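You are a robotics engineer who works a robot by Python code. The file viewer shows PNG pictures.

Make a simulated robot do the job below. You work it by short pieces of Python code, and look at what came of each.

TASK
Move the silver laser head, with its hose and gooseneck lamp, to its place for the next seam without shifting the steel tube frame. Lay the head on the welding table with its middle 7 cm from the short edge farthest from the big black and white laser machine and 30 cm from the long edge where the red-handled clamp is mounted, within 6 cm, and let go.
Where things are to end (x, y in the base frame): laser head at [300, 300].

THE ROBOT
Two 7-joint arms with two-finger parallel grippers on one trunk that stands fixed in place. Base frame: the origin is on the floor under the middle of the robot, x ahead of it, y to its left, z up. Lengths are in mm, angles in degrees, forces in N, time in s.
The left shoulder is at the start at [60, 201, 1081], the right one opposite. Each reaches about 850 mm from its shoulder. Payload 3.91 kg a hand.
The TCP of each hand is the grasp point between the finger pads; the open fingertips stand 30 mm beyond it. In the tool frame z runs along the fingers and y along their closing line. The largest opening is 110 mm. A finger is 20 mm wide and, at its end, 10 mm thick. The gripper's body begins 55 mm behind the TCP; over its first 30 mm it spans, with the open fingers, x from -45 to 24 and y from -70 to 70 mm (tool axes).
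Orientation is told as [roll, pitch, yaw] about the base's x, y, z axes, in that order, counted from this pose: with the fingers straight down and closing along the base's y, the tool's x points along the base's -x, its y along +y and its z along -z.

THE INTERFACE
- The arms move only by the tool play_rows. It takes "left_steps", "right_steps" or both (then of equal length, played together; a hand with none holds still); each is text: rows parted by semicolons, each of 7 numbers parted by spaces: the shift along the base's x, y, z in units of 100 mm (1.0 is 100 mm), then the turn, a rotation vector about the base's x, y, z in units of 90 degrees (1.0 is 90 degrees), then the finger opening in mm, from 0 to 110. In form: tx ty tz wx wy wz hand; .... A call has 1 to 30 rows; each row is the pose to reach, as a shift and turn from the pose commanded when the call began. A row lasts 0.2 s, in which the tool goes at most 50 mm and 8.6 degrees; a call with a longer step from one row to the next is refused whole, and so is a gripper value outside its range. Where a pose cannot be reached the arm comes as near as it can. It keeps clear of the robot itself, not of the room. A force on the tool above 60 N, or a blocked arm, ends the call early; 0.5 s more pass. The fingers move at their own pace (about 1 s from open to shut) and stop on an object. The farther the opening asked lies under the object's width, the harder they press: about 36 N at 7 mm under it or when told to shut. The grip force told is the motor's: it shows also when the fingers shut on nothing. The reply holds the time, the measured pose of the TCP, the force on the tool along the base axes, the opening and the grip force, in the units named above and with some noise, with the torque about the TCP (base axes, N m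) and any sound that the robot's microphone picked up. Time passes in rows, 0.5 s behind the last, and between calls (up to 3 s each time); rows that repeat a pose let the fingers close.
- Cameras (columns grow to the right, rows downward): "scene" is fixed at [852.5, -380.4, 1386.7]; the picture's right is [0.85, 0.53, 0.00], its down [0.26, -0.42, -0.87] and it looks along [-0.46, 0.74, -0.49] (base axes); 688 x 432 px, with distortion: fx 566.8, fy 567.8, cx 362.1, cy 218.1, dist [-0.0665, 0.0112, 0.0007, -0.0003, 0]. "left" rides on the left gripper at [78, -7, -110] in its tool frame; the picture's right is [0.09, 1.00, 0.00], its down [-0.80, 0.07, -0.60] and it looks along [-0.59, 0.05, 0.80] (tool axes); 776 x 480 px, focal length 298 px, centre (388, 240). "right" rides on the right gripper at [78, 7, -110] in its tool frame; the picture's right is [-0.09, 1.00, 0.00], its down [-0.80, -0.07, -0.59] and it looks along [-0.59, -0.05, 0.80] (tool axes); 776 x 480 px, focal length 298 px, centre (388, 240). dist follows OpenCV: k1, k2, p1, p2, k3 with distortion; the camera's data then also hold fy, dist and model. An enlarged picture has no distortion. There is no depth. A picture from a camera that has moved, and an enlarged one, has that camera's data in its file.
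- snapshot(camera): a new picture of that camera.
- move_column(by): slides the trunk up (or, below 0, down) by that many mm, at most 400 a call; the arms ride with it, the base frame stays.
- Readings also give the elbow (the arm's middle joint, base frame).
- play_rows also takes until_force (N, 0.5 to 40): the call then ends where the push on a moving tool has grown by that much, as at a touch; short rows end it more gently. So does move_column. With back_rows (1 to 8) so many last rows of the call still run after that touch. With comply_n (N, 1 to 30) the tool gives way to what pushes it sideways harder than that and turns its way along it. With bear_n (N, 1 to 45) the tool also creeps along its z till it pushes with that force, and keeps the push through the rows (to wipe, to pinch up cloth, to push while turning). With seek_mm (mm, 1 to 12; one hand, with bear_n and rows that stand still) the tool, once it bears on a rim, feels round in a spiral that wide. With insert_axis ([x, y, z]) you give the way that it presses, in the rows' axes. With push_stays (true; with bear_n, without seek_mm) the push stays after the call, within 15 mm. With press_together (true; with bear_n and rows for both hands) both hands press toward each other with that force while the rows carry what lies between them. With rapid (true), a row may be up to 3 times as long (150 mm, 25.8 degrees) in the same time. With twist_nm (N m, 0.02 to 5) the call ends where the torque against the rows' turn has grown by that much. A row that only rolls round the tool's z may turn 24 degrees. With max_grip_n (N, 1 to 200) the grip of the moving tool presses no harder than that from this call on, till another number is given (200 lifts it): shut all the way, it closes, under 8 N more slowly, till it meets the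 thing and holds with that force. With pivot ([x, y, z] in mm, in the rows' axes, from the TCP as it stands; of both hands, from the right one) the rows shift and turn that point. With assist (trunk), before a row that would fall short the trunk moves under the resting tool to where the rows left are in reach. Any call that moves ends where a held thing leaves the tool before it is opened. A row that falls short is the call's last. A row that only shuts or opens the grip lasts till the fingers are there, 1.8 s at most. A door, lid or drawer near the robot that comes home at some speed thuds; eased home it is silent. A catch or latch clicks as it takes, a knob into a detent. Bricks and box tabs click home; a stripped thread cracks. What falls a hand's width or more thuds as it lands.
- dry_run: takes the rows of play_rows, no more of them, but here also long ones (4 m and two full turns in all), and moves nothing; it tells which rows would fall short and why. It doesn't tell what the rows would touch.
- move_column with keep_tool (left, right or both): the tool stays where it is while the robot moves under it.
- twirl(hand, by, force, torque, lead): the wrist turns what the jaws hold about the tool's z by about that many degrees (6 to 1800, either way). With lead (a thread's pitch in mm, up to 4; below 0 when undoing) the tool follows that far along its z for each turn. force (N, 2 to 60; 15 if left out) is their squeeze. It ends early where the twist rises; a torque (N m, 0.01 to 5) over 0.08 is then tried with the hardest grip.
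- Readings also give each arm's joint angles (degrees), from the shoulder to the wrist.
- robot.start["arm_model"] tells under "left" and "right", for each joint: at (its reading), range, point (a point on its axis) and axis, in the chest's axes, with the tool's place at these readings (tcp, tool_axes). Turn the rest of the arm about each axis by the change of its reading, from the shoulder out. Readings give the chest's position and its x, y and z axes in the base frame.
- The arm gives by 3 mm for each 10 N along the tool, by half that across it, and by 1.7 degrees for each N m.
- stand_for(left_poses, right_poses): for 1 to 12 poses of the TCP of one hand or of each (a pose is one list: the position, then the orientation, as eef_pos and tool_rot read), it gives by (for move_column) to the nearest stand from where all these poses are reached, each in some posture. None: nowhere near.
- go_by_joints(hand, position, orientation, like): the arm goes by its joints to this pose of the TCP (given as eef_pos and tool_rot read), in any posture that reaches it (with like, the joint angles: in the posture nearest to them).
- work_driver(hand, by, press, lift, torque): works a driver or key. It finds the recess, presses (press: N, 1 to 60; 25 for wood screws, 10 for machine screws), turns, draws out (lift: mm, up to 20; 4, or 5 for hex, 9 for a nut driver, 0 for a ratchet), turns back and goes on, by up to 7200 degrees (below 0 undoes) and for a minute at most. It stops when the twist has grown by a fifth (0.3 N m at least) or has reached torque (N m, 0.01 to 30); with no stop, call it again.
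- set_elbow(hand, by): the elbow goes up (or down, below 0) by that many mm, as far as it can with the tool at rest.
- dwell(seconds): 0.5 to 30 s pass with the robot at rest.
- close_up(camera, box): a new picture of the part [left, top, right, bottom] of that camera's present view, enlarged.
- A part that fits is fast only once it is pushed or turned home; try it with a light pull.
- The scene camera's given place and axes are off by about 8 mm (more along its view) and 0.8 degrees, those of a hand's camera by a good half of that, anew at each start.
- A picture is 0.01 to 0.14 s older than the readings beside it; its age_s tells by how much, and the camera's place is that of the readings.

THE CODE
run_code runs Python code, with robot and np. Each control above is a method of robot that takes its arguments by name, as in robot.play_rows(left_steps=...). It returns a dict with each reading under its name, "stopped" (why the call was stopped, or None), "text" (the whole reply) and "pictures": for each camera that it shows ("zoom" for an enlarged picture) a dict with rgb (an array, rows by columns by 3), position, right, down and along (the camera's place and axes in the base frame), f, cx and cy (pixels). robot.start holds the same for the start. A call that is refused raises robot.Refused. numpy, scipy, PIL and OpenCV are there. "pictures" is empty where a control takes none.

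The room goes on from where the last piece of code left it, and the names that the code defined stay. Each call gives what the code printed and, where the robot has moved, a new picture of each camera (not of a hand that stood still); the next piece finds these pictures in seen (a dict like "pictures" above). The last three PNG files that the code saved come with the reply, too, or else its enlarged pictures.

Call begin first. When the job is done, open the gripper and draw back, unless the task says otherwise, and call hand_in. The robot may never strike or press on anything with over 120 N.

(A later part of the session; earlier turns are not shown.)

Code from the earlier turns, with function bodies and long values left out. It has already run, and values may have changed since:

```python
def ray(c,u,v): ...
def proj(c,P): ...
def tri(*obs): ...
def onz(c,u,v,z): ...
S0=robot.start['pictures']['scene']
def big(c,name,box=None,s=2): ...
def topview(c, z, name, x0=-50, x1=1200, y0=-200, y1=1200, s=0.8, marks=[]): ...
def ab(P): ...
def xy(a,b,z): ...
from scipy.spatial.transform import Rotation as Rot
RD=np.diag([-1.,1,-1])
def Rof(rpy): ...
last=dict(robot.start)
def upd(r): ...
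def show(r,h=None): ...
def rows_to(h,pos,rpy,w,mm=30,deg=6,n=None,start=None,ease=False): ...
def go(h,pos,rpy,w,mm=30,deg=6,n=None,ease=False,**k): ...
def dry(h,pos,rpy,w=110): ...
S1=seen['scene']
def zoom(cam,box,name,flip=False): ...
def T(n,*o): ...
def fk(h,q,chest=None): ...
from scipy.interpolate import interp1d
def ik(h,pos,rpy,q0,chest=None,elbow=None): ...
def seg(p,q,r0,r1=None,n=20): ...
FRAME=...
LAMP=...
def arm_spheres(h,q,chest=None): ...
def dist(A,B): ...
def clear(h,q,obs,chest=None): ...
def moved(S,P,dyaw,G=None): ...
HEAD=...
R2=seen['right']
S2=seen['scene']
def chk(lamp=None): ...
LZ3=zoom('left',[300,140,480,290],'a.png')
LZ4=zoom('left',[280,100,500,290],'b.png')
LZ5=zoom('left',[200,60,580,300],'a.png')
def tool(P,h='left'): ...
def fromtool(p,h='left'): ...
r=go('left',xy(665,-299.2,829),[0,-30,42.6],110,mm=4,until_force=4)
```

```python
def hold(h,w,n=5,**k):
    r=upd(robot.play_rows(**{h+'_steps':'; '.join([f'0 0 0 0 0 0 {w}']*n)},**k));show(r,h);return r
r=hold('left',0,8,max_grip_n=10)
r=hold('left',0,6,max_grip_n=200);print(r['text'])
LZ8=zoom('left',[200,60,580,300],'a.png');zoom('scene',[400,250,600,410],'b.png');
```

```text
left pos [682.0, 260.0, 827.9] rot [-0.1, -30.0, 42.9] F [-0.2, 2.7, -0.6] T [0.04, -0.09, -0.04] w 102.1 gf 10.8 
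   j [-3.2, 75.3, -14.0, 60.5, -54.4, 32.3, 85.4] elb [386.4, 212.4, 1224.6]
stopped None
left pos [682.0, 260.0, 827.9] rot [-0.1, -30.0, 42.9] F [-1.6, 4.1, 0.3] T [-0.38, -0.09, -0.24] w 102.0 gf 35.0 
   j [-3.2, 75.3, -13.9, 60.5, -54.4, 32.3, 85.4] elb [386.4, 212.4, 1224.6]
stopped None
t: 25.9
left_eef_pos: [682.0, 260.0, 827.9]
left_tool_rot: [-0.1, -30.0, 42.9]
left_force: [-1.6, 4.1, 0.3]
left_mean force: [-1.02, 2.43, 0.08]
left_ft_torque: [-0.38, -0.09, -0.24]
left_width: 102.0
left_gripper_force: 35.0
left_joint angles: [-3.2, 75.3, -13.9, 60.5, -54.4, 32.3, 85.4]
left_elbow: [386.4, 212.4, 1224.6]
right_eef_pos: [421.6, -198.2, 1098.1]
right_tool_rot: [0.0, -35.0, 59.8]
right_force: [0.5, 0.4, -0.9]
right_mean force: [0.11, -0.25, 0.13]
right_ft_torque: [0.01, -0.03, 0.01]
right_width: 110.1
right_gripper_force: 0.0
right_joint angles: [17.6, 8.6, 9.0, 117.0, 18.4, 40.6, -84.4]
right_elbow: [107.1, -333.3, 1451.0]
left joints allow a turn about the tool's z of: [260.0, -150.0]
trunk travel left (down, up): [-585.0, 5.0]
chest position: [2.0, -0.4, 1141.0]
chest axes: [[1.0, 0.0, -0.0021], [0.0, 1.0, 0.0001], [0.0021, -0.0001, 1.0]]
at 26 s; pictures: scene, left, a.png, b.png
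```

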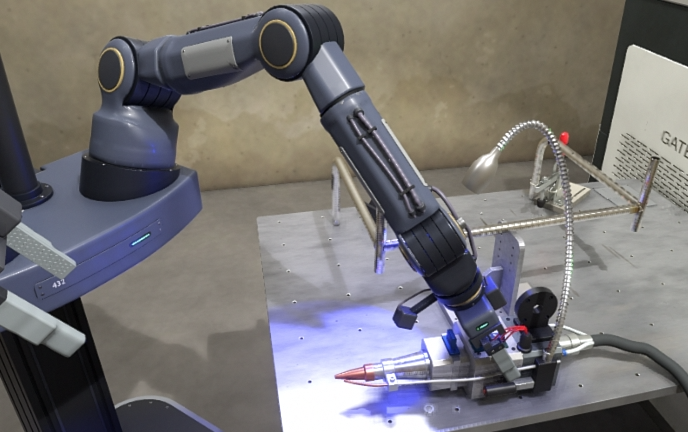

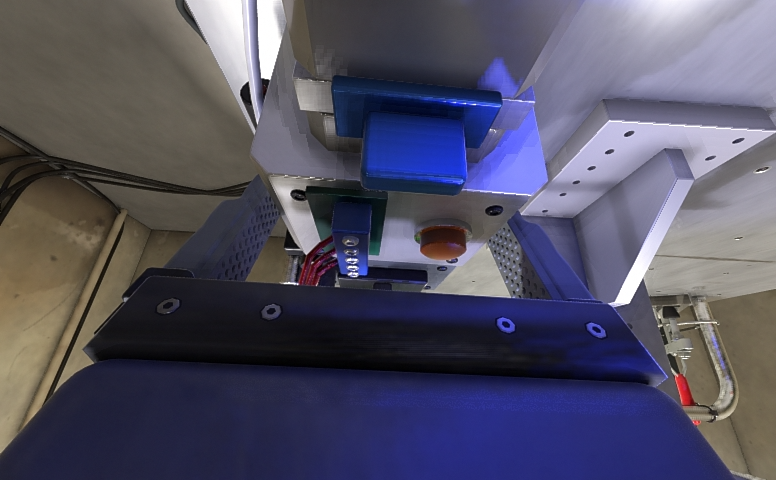

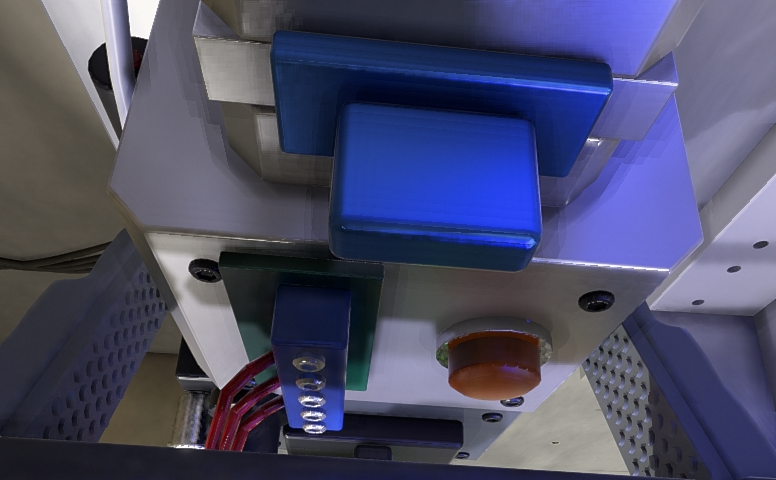

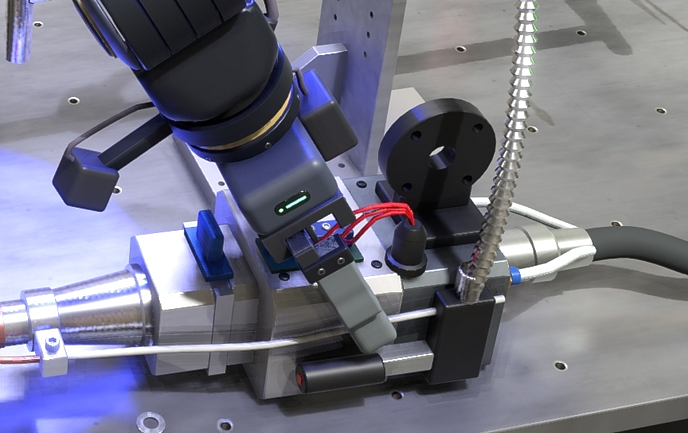

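```python
def rel(h,d,rv=(0,0,0),w=0,n=6,still=0,**k):
    rows=[' '.join(f'{v:.4f}' for v in [*(np.array(d)*i/n/100),*(np.array(rv)*i/n/90)])+f' {w}' for i in range(1,n+1)]
    rows+=[rows[-1]]*still
    r=upd(robot.play_rows(**{h+'_steps':'; '.join(rows)},**k));show(r,h);print('ab',ab(r[h+'_eef_pos']),r.get(h+'_mean force'));return r
GP=np.array(last['left_eef_pos']);GR=list(last['left_tool_rot'])
r=rel('left',[0,0,12],n=8,still=3)
LZ9=zoom('left',[200,60,580,300],'a.png');zoom('scene',[320,250,620,420],'b.png');
```

```text
left pos [683.1, 258.4, 832.3] rot [-0.2, -29.5, 42.6] F [1.0, 0.2, -23.4] T [-0.22, 0.14, -0.11] w 101.9 gf 35.2 
   j [-3.1, 74.3, -13.4, 61.2, -54.0, 32.3, 84.2] elb [383.5, 219.2, 1235.4]
stopped None
ab [ 665.7 -300.3  832.3] [0.45, 0.09, -22.64]
at 28 s; pictures: scene, left, a.png, b.png
```

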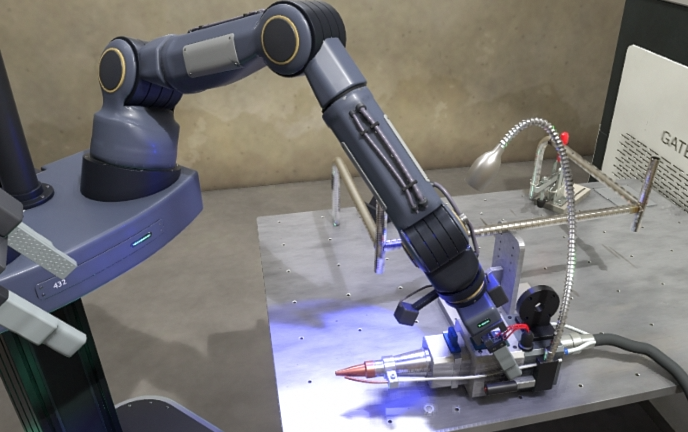

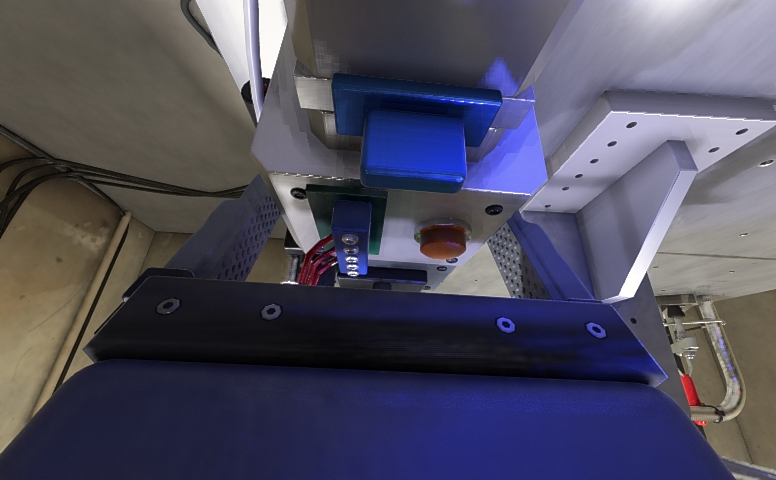

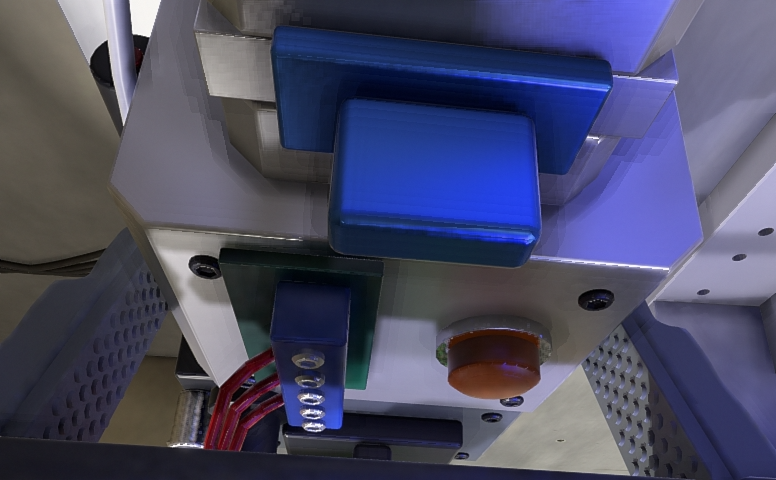

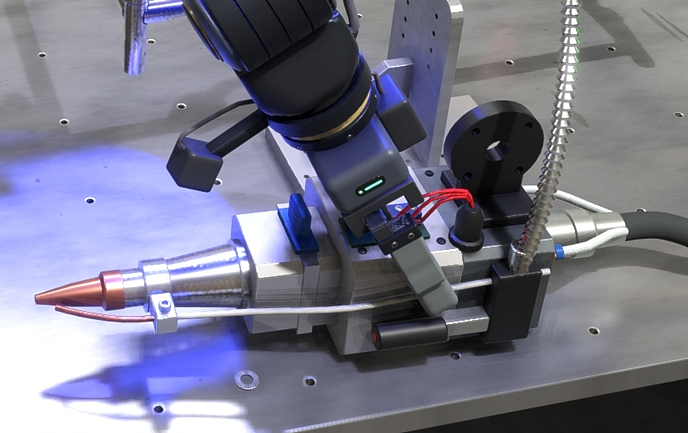

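```python
r=rel('left',[0,0,20],n=8,still=4)
LZ10=zoom('left',[200,60,580,300],'a.png');zoom('scene',[320,250,688,432],'b.png');
```

```text
left pos [682.1, 257.2, 858.9] rot [-0.1, -29.9, 42.8] F [1.3, -0.4, -21.7] T [-0.2, 0.09, -0.19] w 101.9 gf 35.4 
   j [-4.5, 70.9, -13.5, 63.6, -53.5, 33.6, 83.9] elb [378.4, 216.1, 1255.8]
stopped None
ab [ 664.2 -300.4  858.9] [0.8, -0.4, -22.47]
at 31 s; pictures: scene, left, a.png, b.png
```

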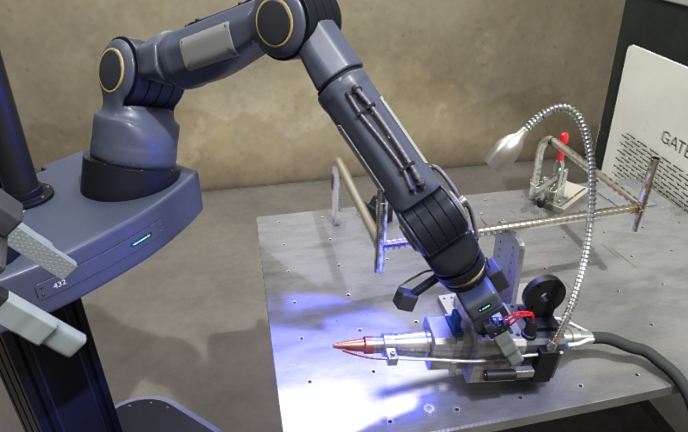

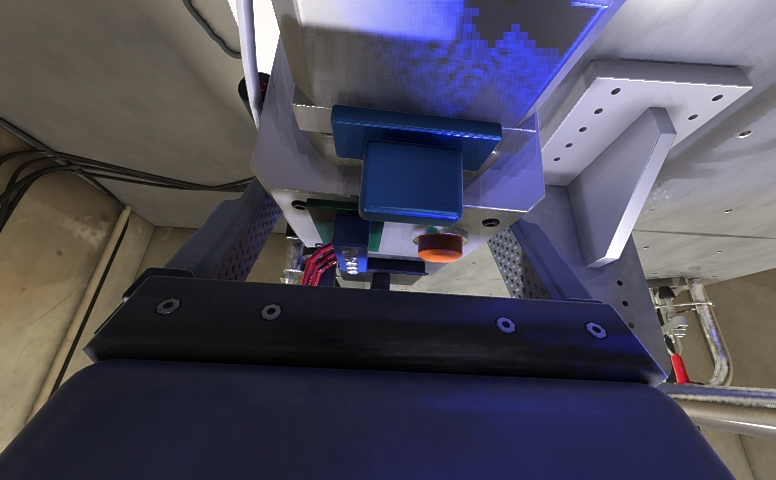

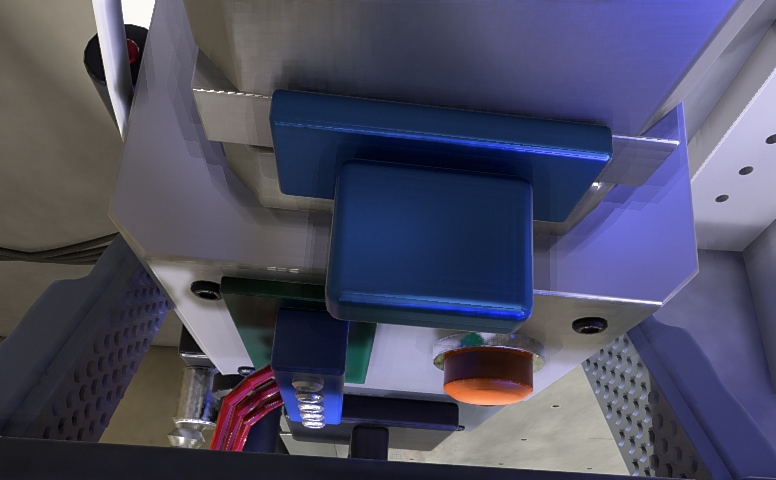

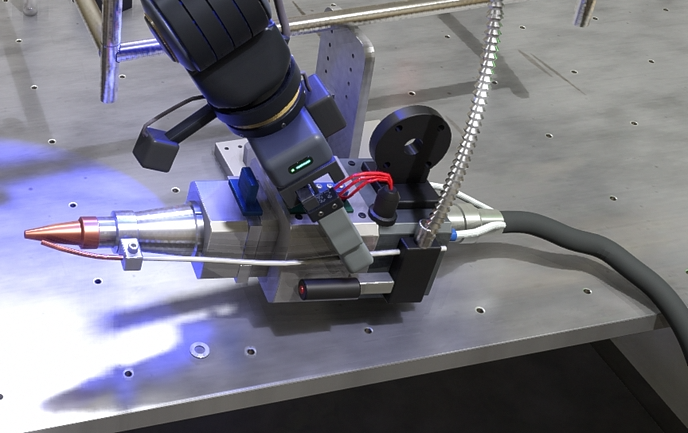

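```python
r=upd(robot.dwell(seconds=3));show(r,'left');print(r['left_mean force'])
LZ11=zoom('left',[200,60,580,300],'a.png');zoom('scene',[320,250,688,432],'b.png');zoom('right',[330,110,560,310],'c.png');
```

```text
left pos [682.1, 257.1, 858.8] rot [-0.1, -29.9, 42.8] F [0.7, -0.6, -22.2] T [-0.21, 0.06, -0.15] w 101.9 gf 34.8 
   j [-4.5, 70.9, -13.5, 63.6, -53.5, 33.6, 83.9] elb [378.4, 216.1, 1255.8]
stopped None
[0.92, -0.18, -22.44]
at 34 s; pictures: scene, a.png, b.png, c.png
```

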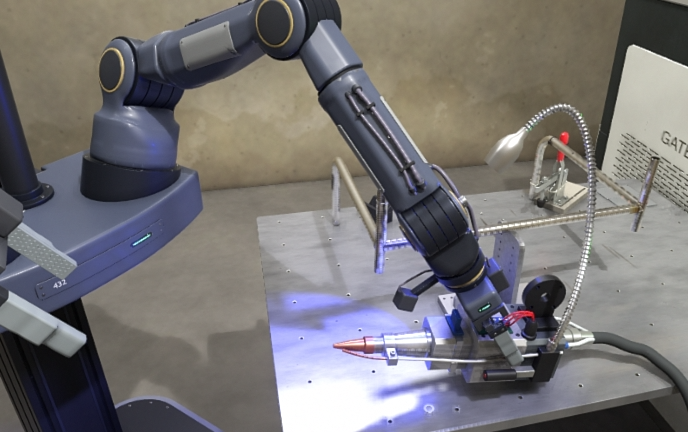

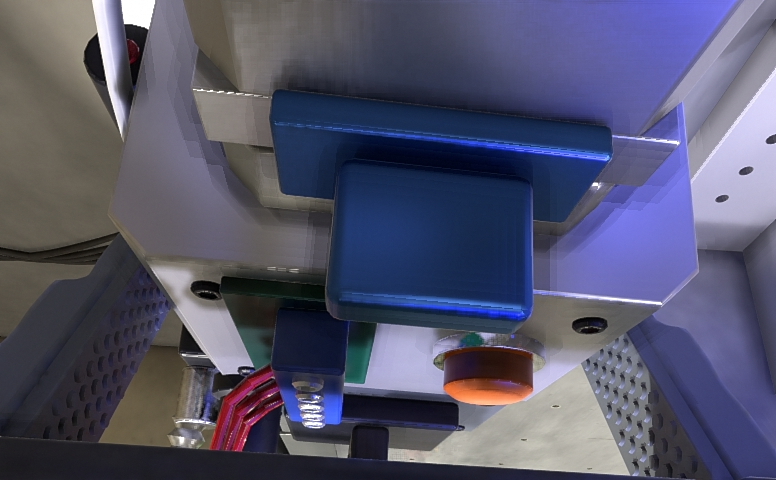

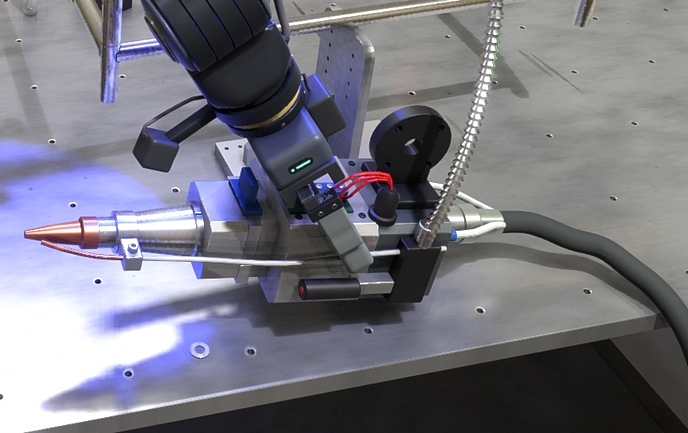

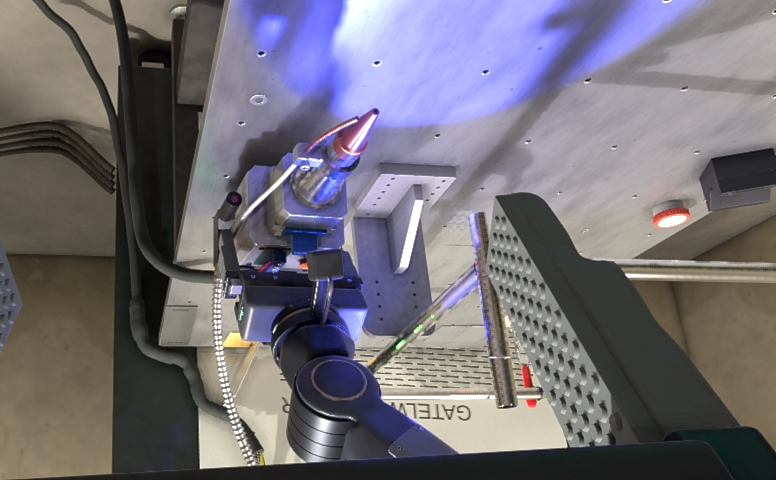

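```python
r=rel('left',xy(-120,2,0),n=30,until_force=8)
def lampnow(tilt=8):
    # lamp points carried with the tool, tilted nose-up about the grip
    piv=xy(674,-300,812);Rb=Rot.from_rotvec(xy(0,1,0)*np.radians(tilt)).as_matrix()
    P=(LAMP[:,:3]-piv)@Rb.T+piv
    R=(Rof(last['left_tool_rot'])*Rof(GR).inv()).as_matrix()
    return np.c_[(P-GP)@R.T+last['left_eef_pos'],LAMP[:,3]]
chk(lampnow())
zoom('left',[200,60,580,300],'a.png');zoom('scene',[250,220,620,432],'b.png');zoom('right',[330,110,560,310],'c.png');
```

```text
left pos [597.6, 173.8, 858.7] rot [-0.1, -30.1, 42.7] F [0.7, 0.2, -22.6] T [-0.22, 0.05, -0.28] w 101.9 gf 35.4 
   j [-21.7, 67.7, -22.3, 85.2, -59.8, 27.0, 107.9] elb [351.4, 137.5, 1298.8]
stopped None
ab [ 545.5 -299.7  858.7] None
{'post': (48, 'grip'), 'side': (48, 'grip'), 'leg': (359, 'upper'), 'long': (48, 'grip'), 'lamp': (42, 'fing')}
at 40 s; pictures: scene, left, a.png, b.png, c.png
```

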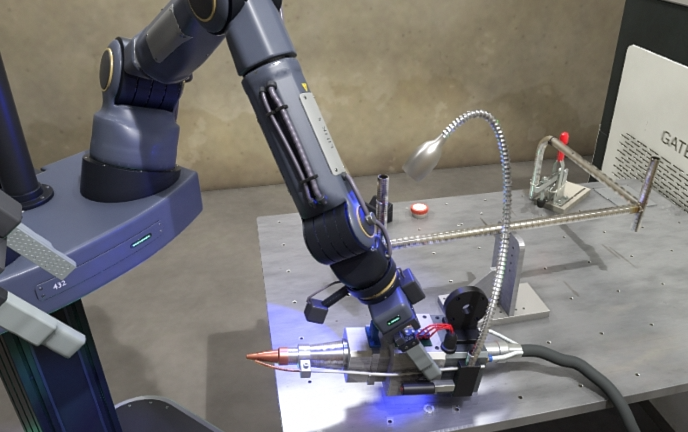

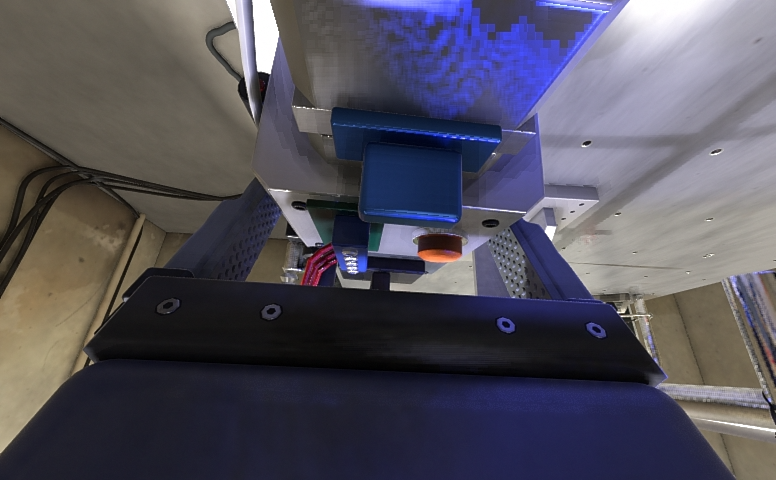

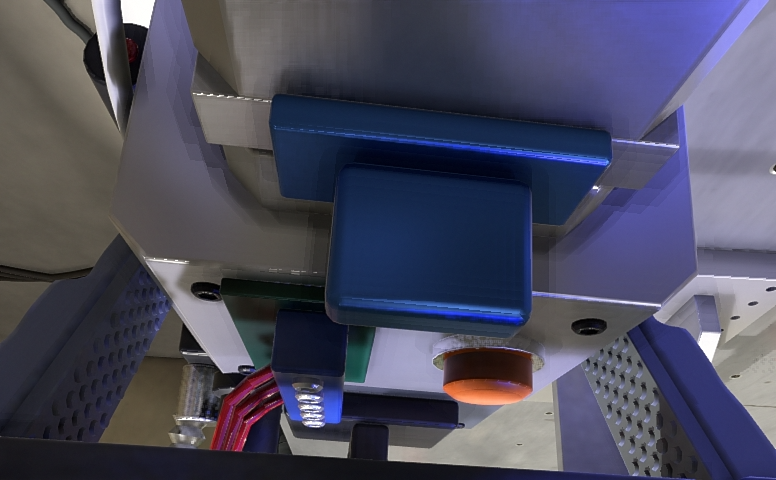

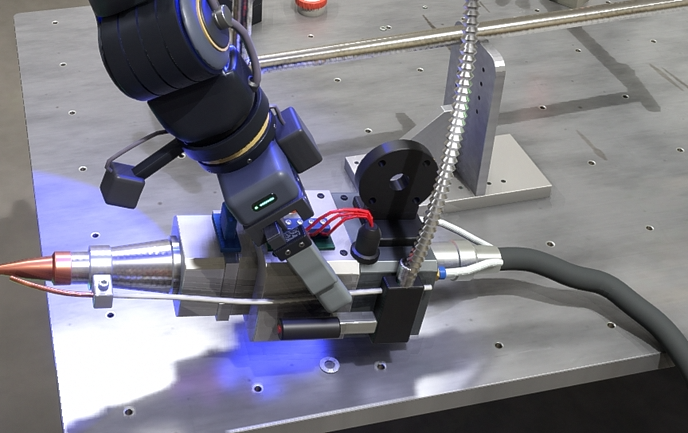

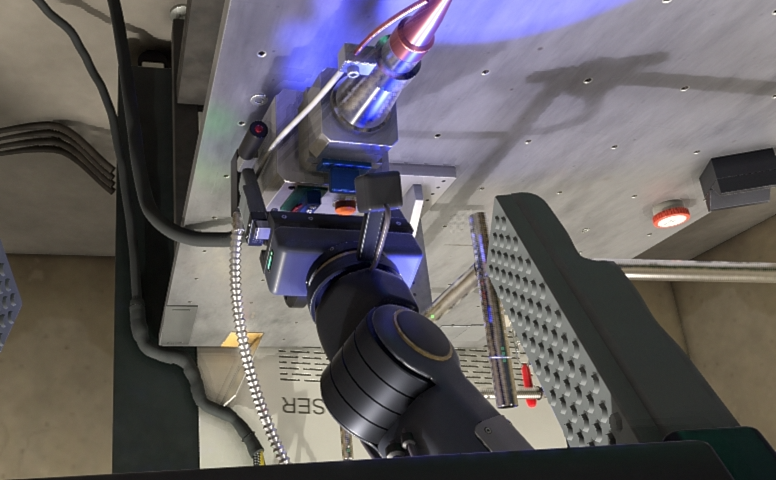

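```python
def carried(S,P,yaw,tilt=8):
    piv=xy(674,-300,812);Rb=Rot.from_rotvec(xy(0,1,0)*np.radians(tilt)).as_matrix()
    Q=(S[:,:3]-piv)@Rb.T+piv
    R=(Rof([0,-30,yaw])*Rof(GR).inv()).as_matrix()
    return np.c_[(Q-GP)@R.T+P,S[:,3]]
path=[(500,-295,36),(460,-280,24),(430,-255,10),(415,-220,-4),(408,-175,-18),(408,-125,-30),(412,-75,-40),(416,-25,-47)]
q=np.array(last['left_joint angles']);rows=[];p0=np.array(last['left_eef_pos']);y0=last['left_tool_rot'][2]
for a,b,yaw in path:
    P=xy(a,b,859)
    q,e=ik('left',P,[0,-30,yaw],q,elbow=np.array([200,250,1700.]))
    L=carried(LAMP,P,yaw);H=carried(HEAD,P,yaw)
    print((a,b,yaw),q.round(0),round(e,1),fk('left',q)[0][3].round(0),clear('left',q,dict(post=FRAME['post'],side=FRAME['side'],lamp=L[18:])),'lamp-frame',round(min(dist(L,F) for F in FRAME.values())),'head-frame',round(min(dist(H,F) for F in FRAME.values())),'tip',H[0,:3].round(0))
    rows.append(' '.join(f'{v:.4f}' for v in [*((P-p0)/100),0,0,(yaw-y0)/90])+' 0')
print(robot.dry_run(left_steps='; '.join(rows))['text'])
# front rim of the robot's chest plate
print(tri((S0,196,207),(S2,197,170))) 
for z in (900,950,1000): print(onz(S2,197,170,z),onz(S2,201,208,z),onz(S2,90,290,z))
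```

```text
(500, -295, 36) [-20.  64. -13.  94. -81.  30. 122.] 0.2 [ 349.  153. 1312.] {'post': (49, 'grip'), 'side': (49, 'grip'), 'lamp': (74, 'wrist')} lamp-frame 36 head-frame 75 tip [376.   3. 863.]
(460, -280, 24) [ -21.   62.  -12.  105. -102.   27.  135.] 0.2 [ 340.  155. 1327.] {'post': (52, 'grip'), 'side': (52, 'grip'), 'lamp': (76, 'fore')} lamp-frame 37 head-frame 74 tip [312.  27. 863.]
(430, -255, 10) [ -20.   59.  -12.  115. -130.   26.  150.] 0.2 [ 334.  167. 1339.] {'post': (53, 'grip'), 'side': (52, 'grip'), 'lamp': (76, 'fore')} lamp-frame 37 head-frame 72 tip [255.  78. 863.]
(415, -220, -4) [ -16.   56.  -14.  124. -160.   28.  162.] 0.2 [ 331.  192. 1345.] {'post': (47, 'grip'), 'side': (47, 'grip'), 'lamp': (75, 'fore')} lamp-frame 33 head-frame 65 tip [216. 149. 863.]
(408, -175, -18) [  13.   51.    6.  131. -164.   32.  131.] 0.4 [ 319.  328. 1320.] {'post': (48, 'grip'), 'side': (44, 'grip'), 'lamp': (71, 'fore')} lamp-frame 33 head-frame 57 tip [188. 232. 863.]
(408, -125, -30) [  40.   49.   22.  134. -164.   27.  100.] 0.5 [ 258.  431. 1290.] {'post': (64, 'fing'), 'side': (39, 'grip'), 'lamp': (69, 'wrist')} lamp-frame 46 head-frame 53 tip [172. 312. 863.]
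(412, -75, -40) [  57.   46.   27.  135. -164.   16.   79.] 0.5 [ 194.  474. 1289.] {'post': (88, 'fing'), 'side': (33, 'grip'), 'lamp': (66, 'wrist')} lamp-frame 68 head-frame 59 tip [162. 384. 863.]
(416, -25, -47) [  69.   42.   27.  134. -164.    4.   64.] 0.4 [ 145.  486. 1301.] {'post': (123, 'fing'), 'side': (27, 'grip'), 'lamp': (65, 'wrist')} lamp-frame 96 head-frame 67 tip [149. 444. 863.]
every row is in reach
(array([ 852.5, -380.4, 1386.7]), [0.0, 0.0])
[ -3.5 349.1 900. ] [126.8 233.9 900. ] [172.4 -31.8 900. ]
[ 84.4 274.1 950. ] [201.4 170.8 950. ] [242.3 -67.6 950. ]
[ 172.4  199.2 1000. ] [ 275.9  107.7 1000. ] [ 312.2 -103.4 1000. ]
at 40 s; pictures: scene
```

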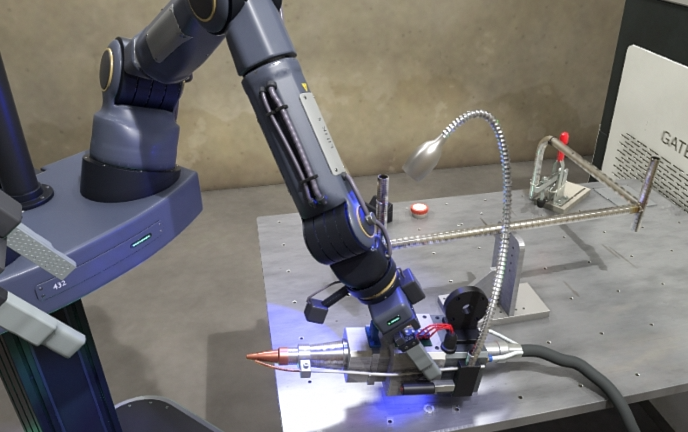

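```python
S1s=dict(S1);S1s['position']=S1['position']+np.array([0,0,59.])
print('light',tri((S1s,148,271),(S2,141,239)))
print('label',tri((S1s,72,318),(S2,61,283)))
print('corner',tri((S1s,205,240),(S2,201,207)))
big(S1,'a.png',[0,130,300,432],2.5);big(S2,'b.png',[0,130,300,432],2.5)
print(tri((S2,141,239),(R2,762,80)))
```

```text
light (array([179.8,  63.9, 939.2]), [0.1, 0.1])
label (array([195.3, -79.3, 950.1]), [0.2, 0.2])
corner (array([239.9, 137.3, 977.9]), [0.9, 0.9])
(array([183.8,  61.3, 940.7]), [1.0, 1.0])
at 40 s; pictures: a.png, b.png
```

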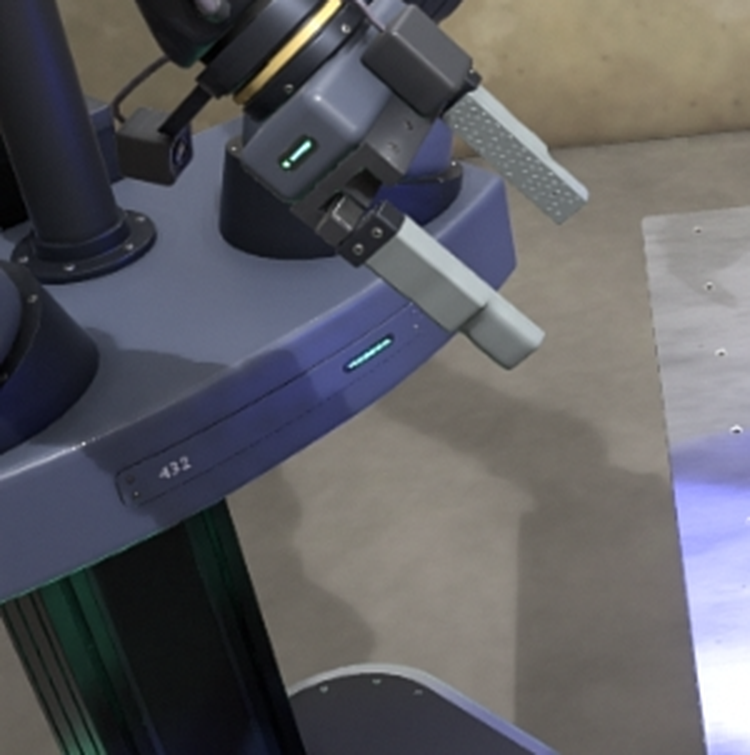

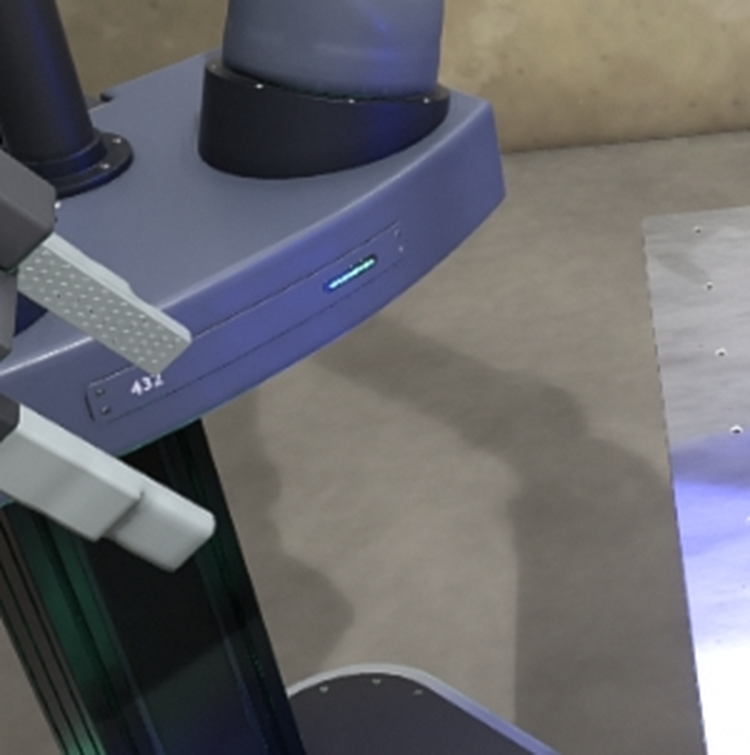

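```python
def follow(wps,z=859,n=30,**k):
    p0=np.array(last['left_eef_pos']);y0=last['left_tool_rot'][2]
    pts=np.array([[*p0,y0]]+[[*xy(a,b,p0[2]),yaw] for a,b,yaw in wps])
    s=np.r_[0,np.cumsum(np.linalg.norm(np.diff(pts,axis=0)*[1,1,1,3],axis=1))]
    f=interp1d(s,pts,axis=0);rows=[]
    for u in np.linspace(0,s[-1],n+1)[1:]:
        v=f(min(u,s[-1]));rows.append(' '.join(f'{x:.4f}' for x in [*((v[:3]-p0)/100),0,0,(v[3]-y0)/90])+' 0')
    r=upd(robot.play_rows(left_steps='; '.join(rows),**k));show(r,'left');print('ab',ab(r['left_eef_pos']),r['chest position'])
    chk(lampnow()[18:]);return r
r=follow([(495,-297,36),(455,-283,24)],until_force=8)
zoom('left',[200,60,580,300],'a.png');zoom('scene',[150,150,620,432],'b.png');zoom('right',[330,30,690,310],'c.png');
```

```text
left pos [520.9, 120.4, 859.9] rot [-0.1, -30.0, 24.1] F [0.9, 0.1, -21.9] T [-0.08, 0.09, -0.13] w 101.9 gf 35.0 
   j [-48.1, 75.6, -46.6, 104.7, -74.0, -3.2, 129.3] elb [279.1, 1.8, 1300.1]
stopped None
ab [ 453.5 -283.2  859.9] [3.6, -0.5, 1139.7]
{'post': (58, 'grip'), 'side': (58, 'grip'), 'leg': (360, 'upper'), 'long': (58, 'grip'), 'lamp': (75, 'wrist')}
at 47 s; pictures: scene, left, a.png, b.png, c.png
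```

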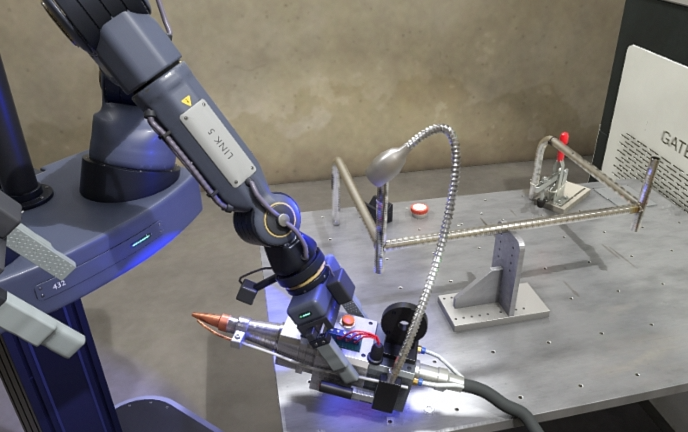

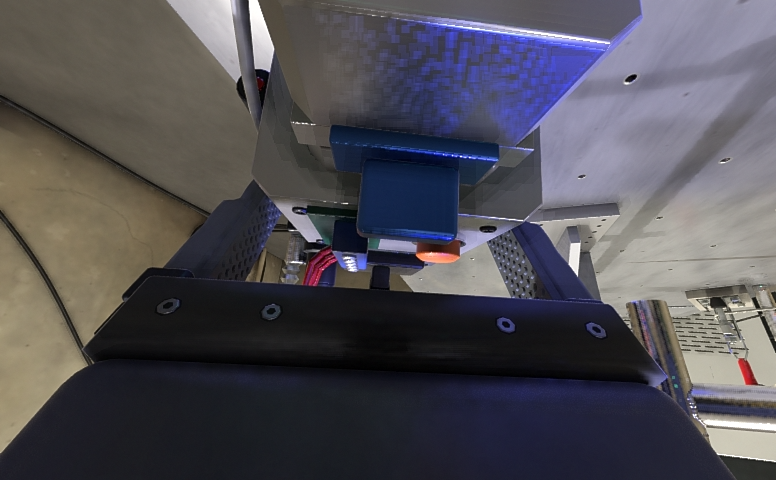

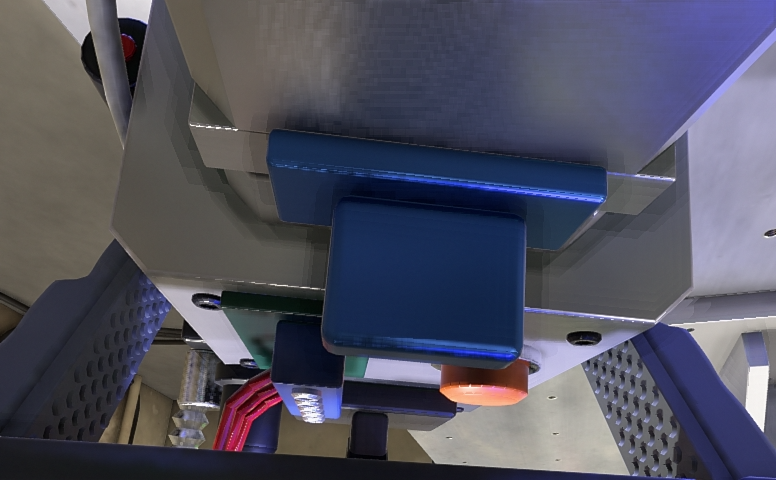

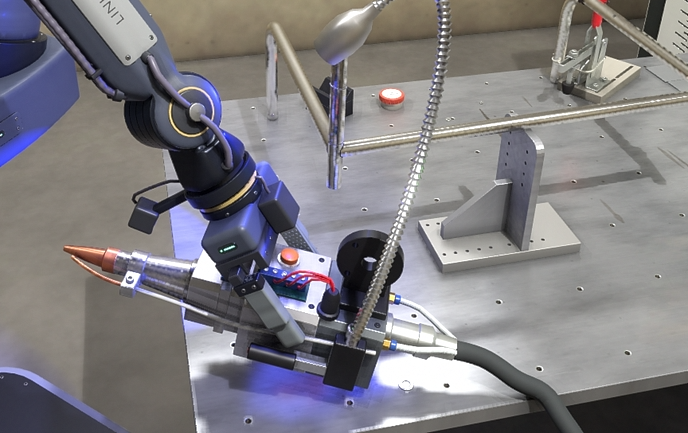

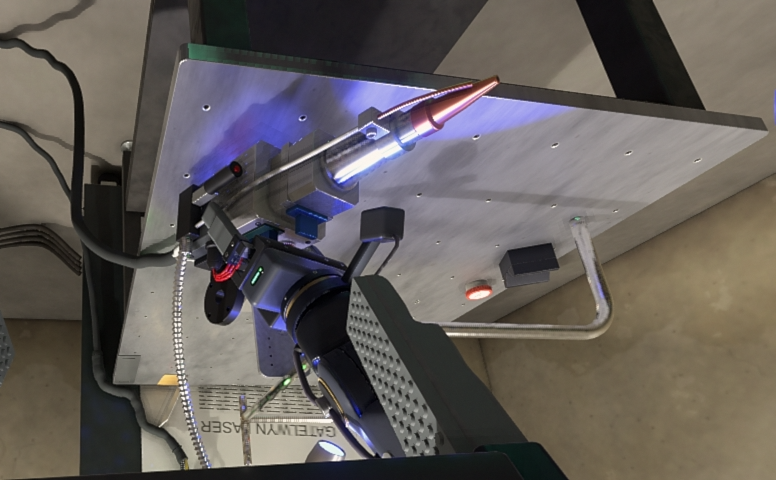

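```python
for t in (12,16):
    print([ (round(min(dist(carried(LAMP,xy(a,b,860),yaw,t),F) for F in FRAME.values())),round(min(dist(carried(HEAD,xy(a,b,860),yaw,t),F) for F in FRAME.values()))) for a,b,yaw in path])
r=follow([(426,-255,9),(410,-215,-6)],until_force=8)
zoom('left',[200,60,580,300],'a.png');zoom('scene',[100,100,570,432],'b.png');zoom('right',[330,30,776,310],'c.png');
```

```text
[(38, 74), (35, 74), (34, 73), (28, 65), (24, 57), (34, 54), (54, 62), (81, 68)]
[(42, 74), (36, 74), (33, 73), (26, 66), (18, 58), (23, 55), (41, 61), (65, 69)]
left pos [442.0, 141.0, 858.1] rot [-0.2, -29.9, -5.6] F [2.2, 0.1, -22.6] T [0.04, -0.02, 0.02] w 101.9 gf 35.6 
   j [-60.6, 96.7, -67.6, 125.3, -43.4, -52.9, 88.2] elb [224.7, -86.3, 1207.1]
stopped None
ab [ 412.2 -212.8  858.1] [3.3, -1.3, 1141.3]
{'post': (51, 'grip'), 'side': (51, 'grip'), 'leg': (346, 'grip'), 'long': (51, 'grip'), 'lamp': (70, 'wrist')}
at 54 s; pictures: scene, left, a.png, b.png, c.png
```

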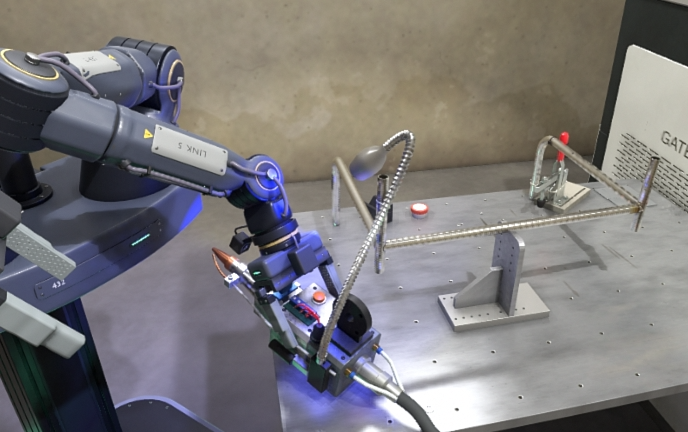

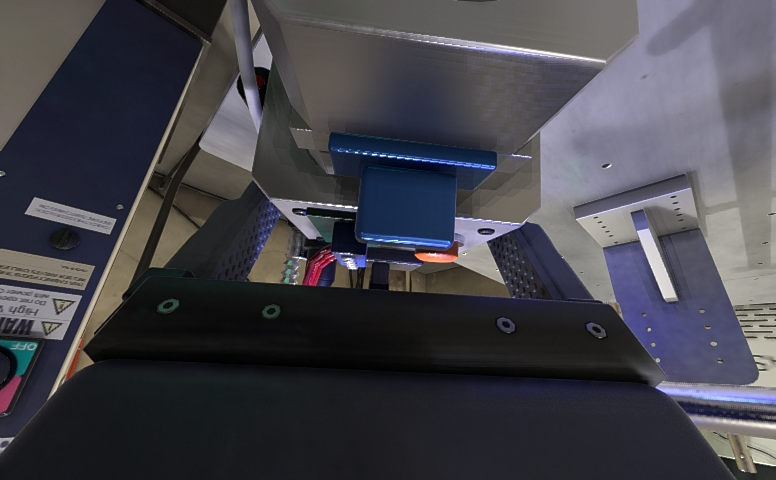

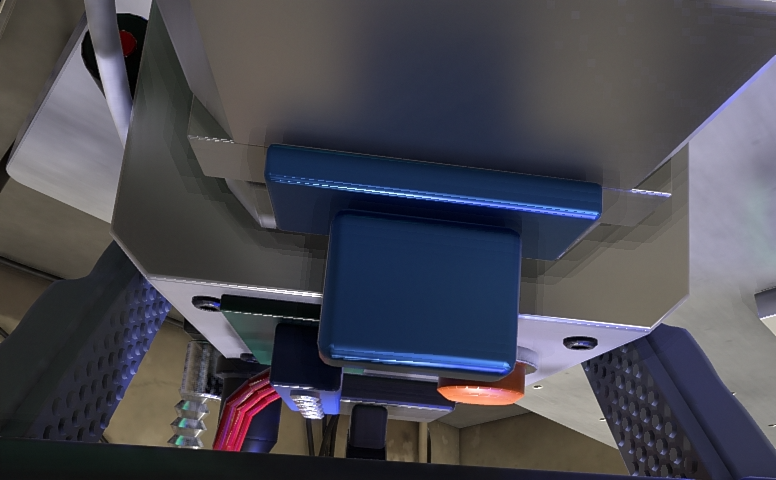

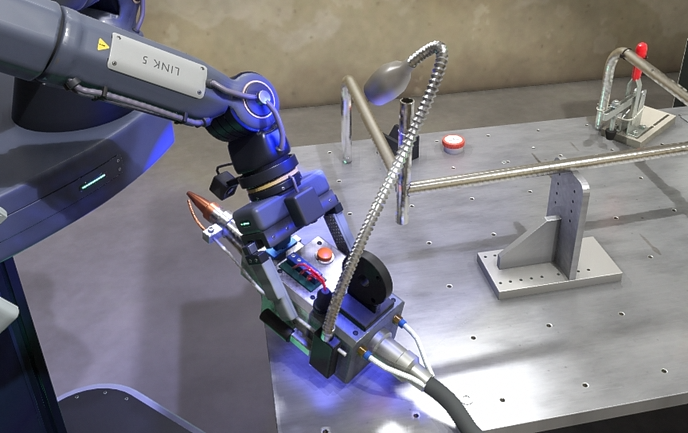

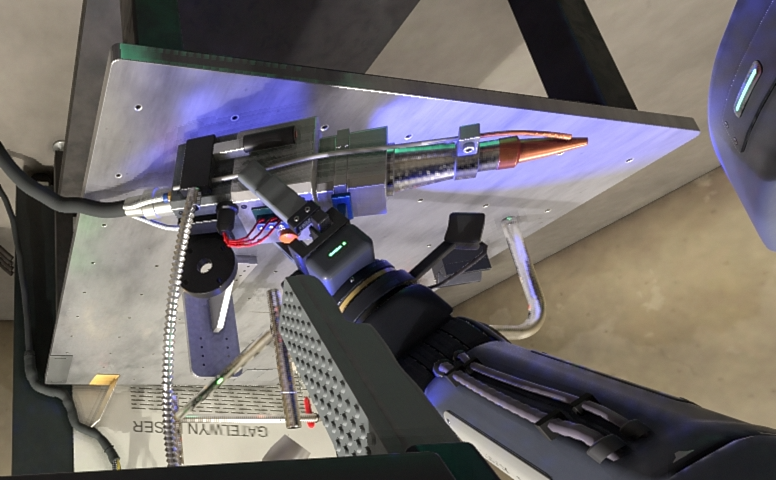

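```python
q=np.array(last['left_joint angles']);L=lampnow(14)
for E in ([260,-40,1260],[300,40,1310],[325,120,1335],[331,192,1345],[320,280,1335]):
    for _ in range(6): q,e=ik('left',last['left_eef_pos'],last['left_tool_rot'],q,elbow=np.array(E,float))
    print(q.round(0),fk('left',q)[0][3].round(0),clear('left',q,dict(post=FRAME['post'],lamp=L[12:])))
r=upd(robot.set_elbow(hand='left',by=70));show(r,'left');chk(lampnow(14)[12:])
```

```text
[-54.  85. -59. 125. -40. -43.  73.] [ 261.  -45. 1264.] {'post': (48, 'grip'), 'lamp': (86, 'wrist')}
[-43.  70. -45. 125. -27. -32.  47.] [ 296.   36. 1322.] {'post': (48, 'grip'), 'lamp': (86, 'wrist')}
[-29.  61. -30. 125.  -6. -27.  14.] [ 319.  120. 1345.] {'post': (48, 'grip'), 'lamp': (90, 'grip')}
[-16.  56. -15. 125.  14. -28. -15.] [ 332.  192. 1345.] {'post': (48, 'grip'), 'lamp': (90, 'grip')}
[  2.  55.   4. 125.  31. -35. -43.] [ 337.  275. 1323.] {'post': (48, 'grip'), 'lamp': (90, 'grip')}
left pos [440.6, 139.1, 861.3] rot [-0.1, -30.1, -6.3] F [-2.4, -7.3, 7.0] T [0.63, -0.23, 0.09] w 32.2 gf 36.2 
   j [-54.3, 83.7, -58.9, 125.2, -39.6, -42.7, 72.2] elb [254.8, -41.8, 1266.6]
stopped None
{'post': (52, 'grip'), 'side': (52, 'grip'), 'leg': (348, 'grip'), 'long': (52, 'grip'), 'lamp': (87, 'wrist')}
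at 56 s; pictures: scene, left
```

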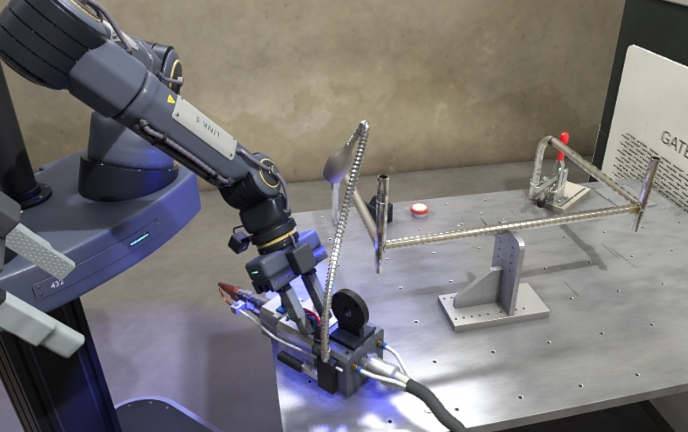

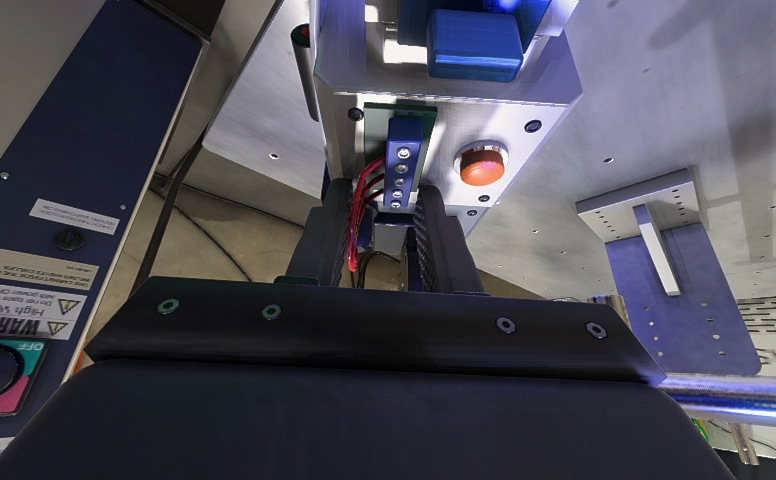

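```python
print(r['text'])
LA=zoom('left',[240,0,620,300],'a.png');SA=zoom('scene',[190,230,470,432],'b.png');RA=zoom('right',[370,60,720,280],'c.png');
```

```text
t: 55.7
left_eef_pos: [440.6, 139.1, 861.3]
left_tool_rot: [-0.1, -30.1, -6.3]
left_force: [-2.4, -7.3, 7.0]
left_ft_torque: [0.63, -0.23, 0.09]
left_width: 32.2
left_gripper_force: 36.2
left_joint angles: [-54.3, 83.7, -58.9, 125.2, -39.6, -42.7, 72.2]
left_elbow: [254.8, -41.8, 1266.6]
right_eef_pos: [421.9, -200.3, 1099.0]
right_tool_rot: [0.0, -35.2, 59.7]
right_force: [-0.6, 0.2, -0.7]
right_ft_torque: [-0.04, 0.03, -0.04]
right_width: 110.1
right_gripper_force: 0.0
right_joint angles: [17.5, 8.9, 9.1, 116.9, 18.2, 40.4, -84.1]
right_elbow: [109.7, -331.1, 1448.9]
trunk travel left (down, up): [-585.0, 5.0]
chest position: [1.9, -2.3, 1140.3]
chest axes: [[1.0, -0.0004, -0.0011], [0.0004, 1.0, 0.0017], [0.0011, -0.0017, 1.0]]
at 56 s; pictures: a.png, b.png, c.png
```

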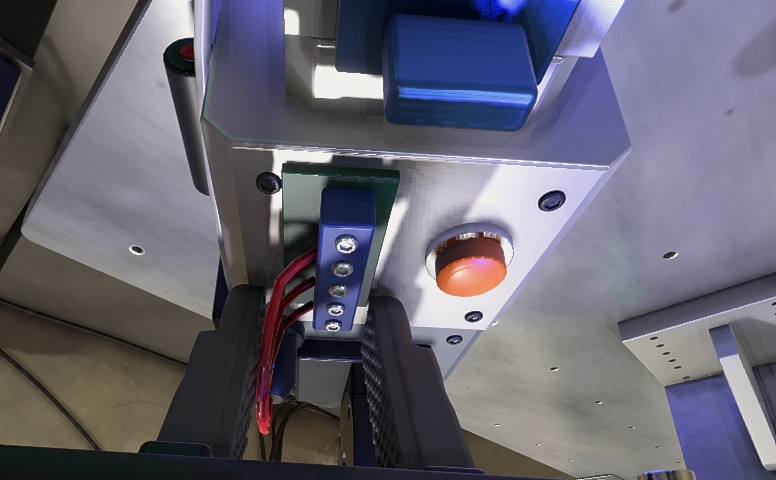

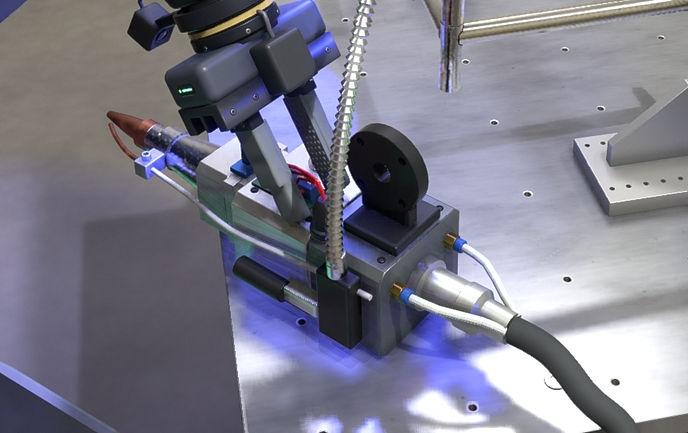

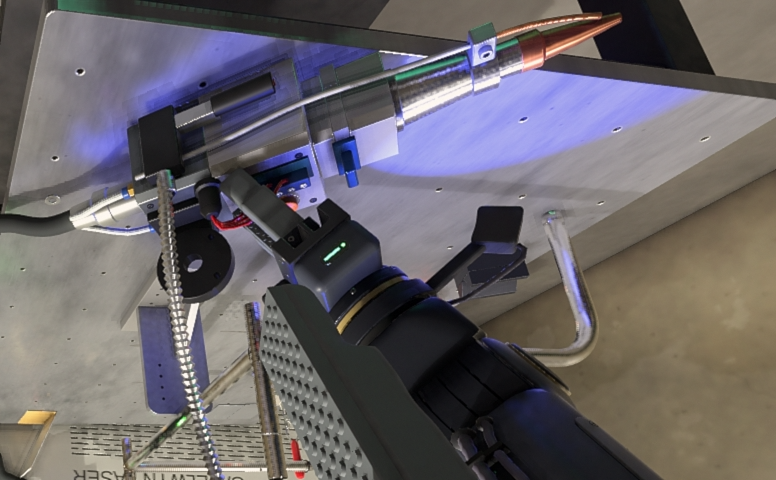

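```python
r=hold('left',42,4)
zt=Rof(last['left_tool_rot']).as_matrix()@RD[:,2]
r=rel('left',-zt*35+[0,0,5],w=42,n=10,until_force=6)
LB=zoom('left',[240,0,620,300],'a.png');SB=zoom('scene',[190,230,470,432],'b.png');RB=zoom('right',[370,60,720,280],'c.png');
```

```text
left pos [442.3, 139.5, 863.6] rot [-0.2, -30.2, -5.8] F [0.0, 0.2, -0.4] T [0.0, 0.01, 0.02] w 42.3 gf 0.0 
   j [-54.3, 82.8, -58.8, 125.4, -39.8, -42.1, 72.2] elb [255.7, -39.9, 1273.9]
stopped None
left pos [422.3, 141.6, 893.8] rot [-0.3, -30.3, -5.8] F [0.1, 0.4, 0.0] T [-0.01, 0.0, 0.03] w 42.3 gf 0.1 
   j [-57.5, 77.2, -60.9, 130.6, -42.9, -41.3, 71.7] elb [237.3, -33.9, 1305.0]
stopped None
ab [ 398.7 -198.5  893.8] None
at 62 s; pictures: scene, left, a.png, b.png, c.png
```

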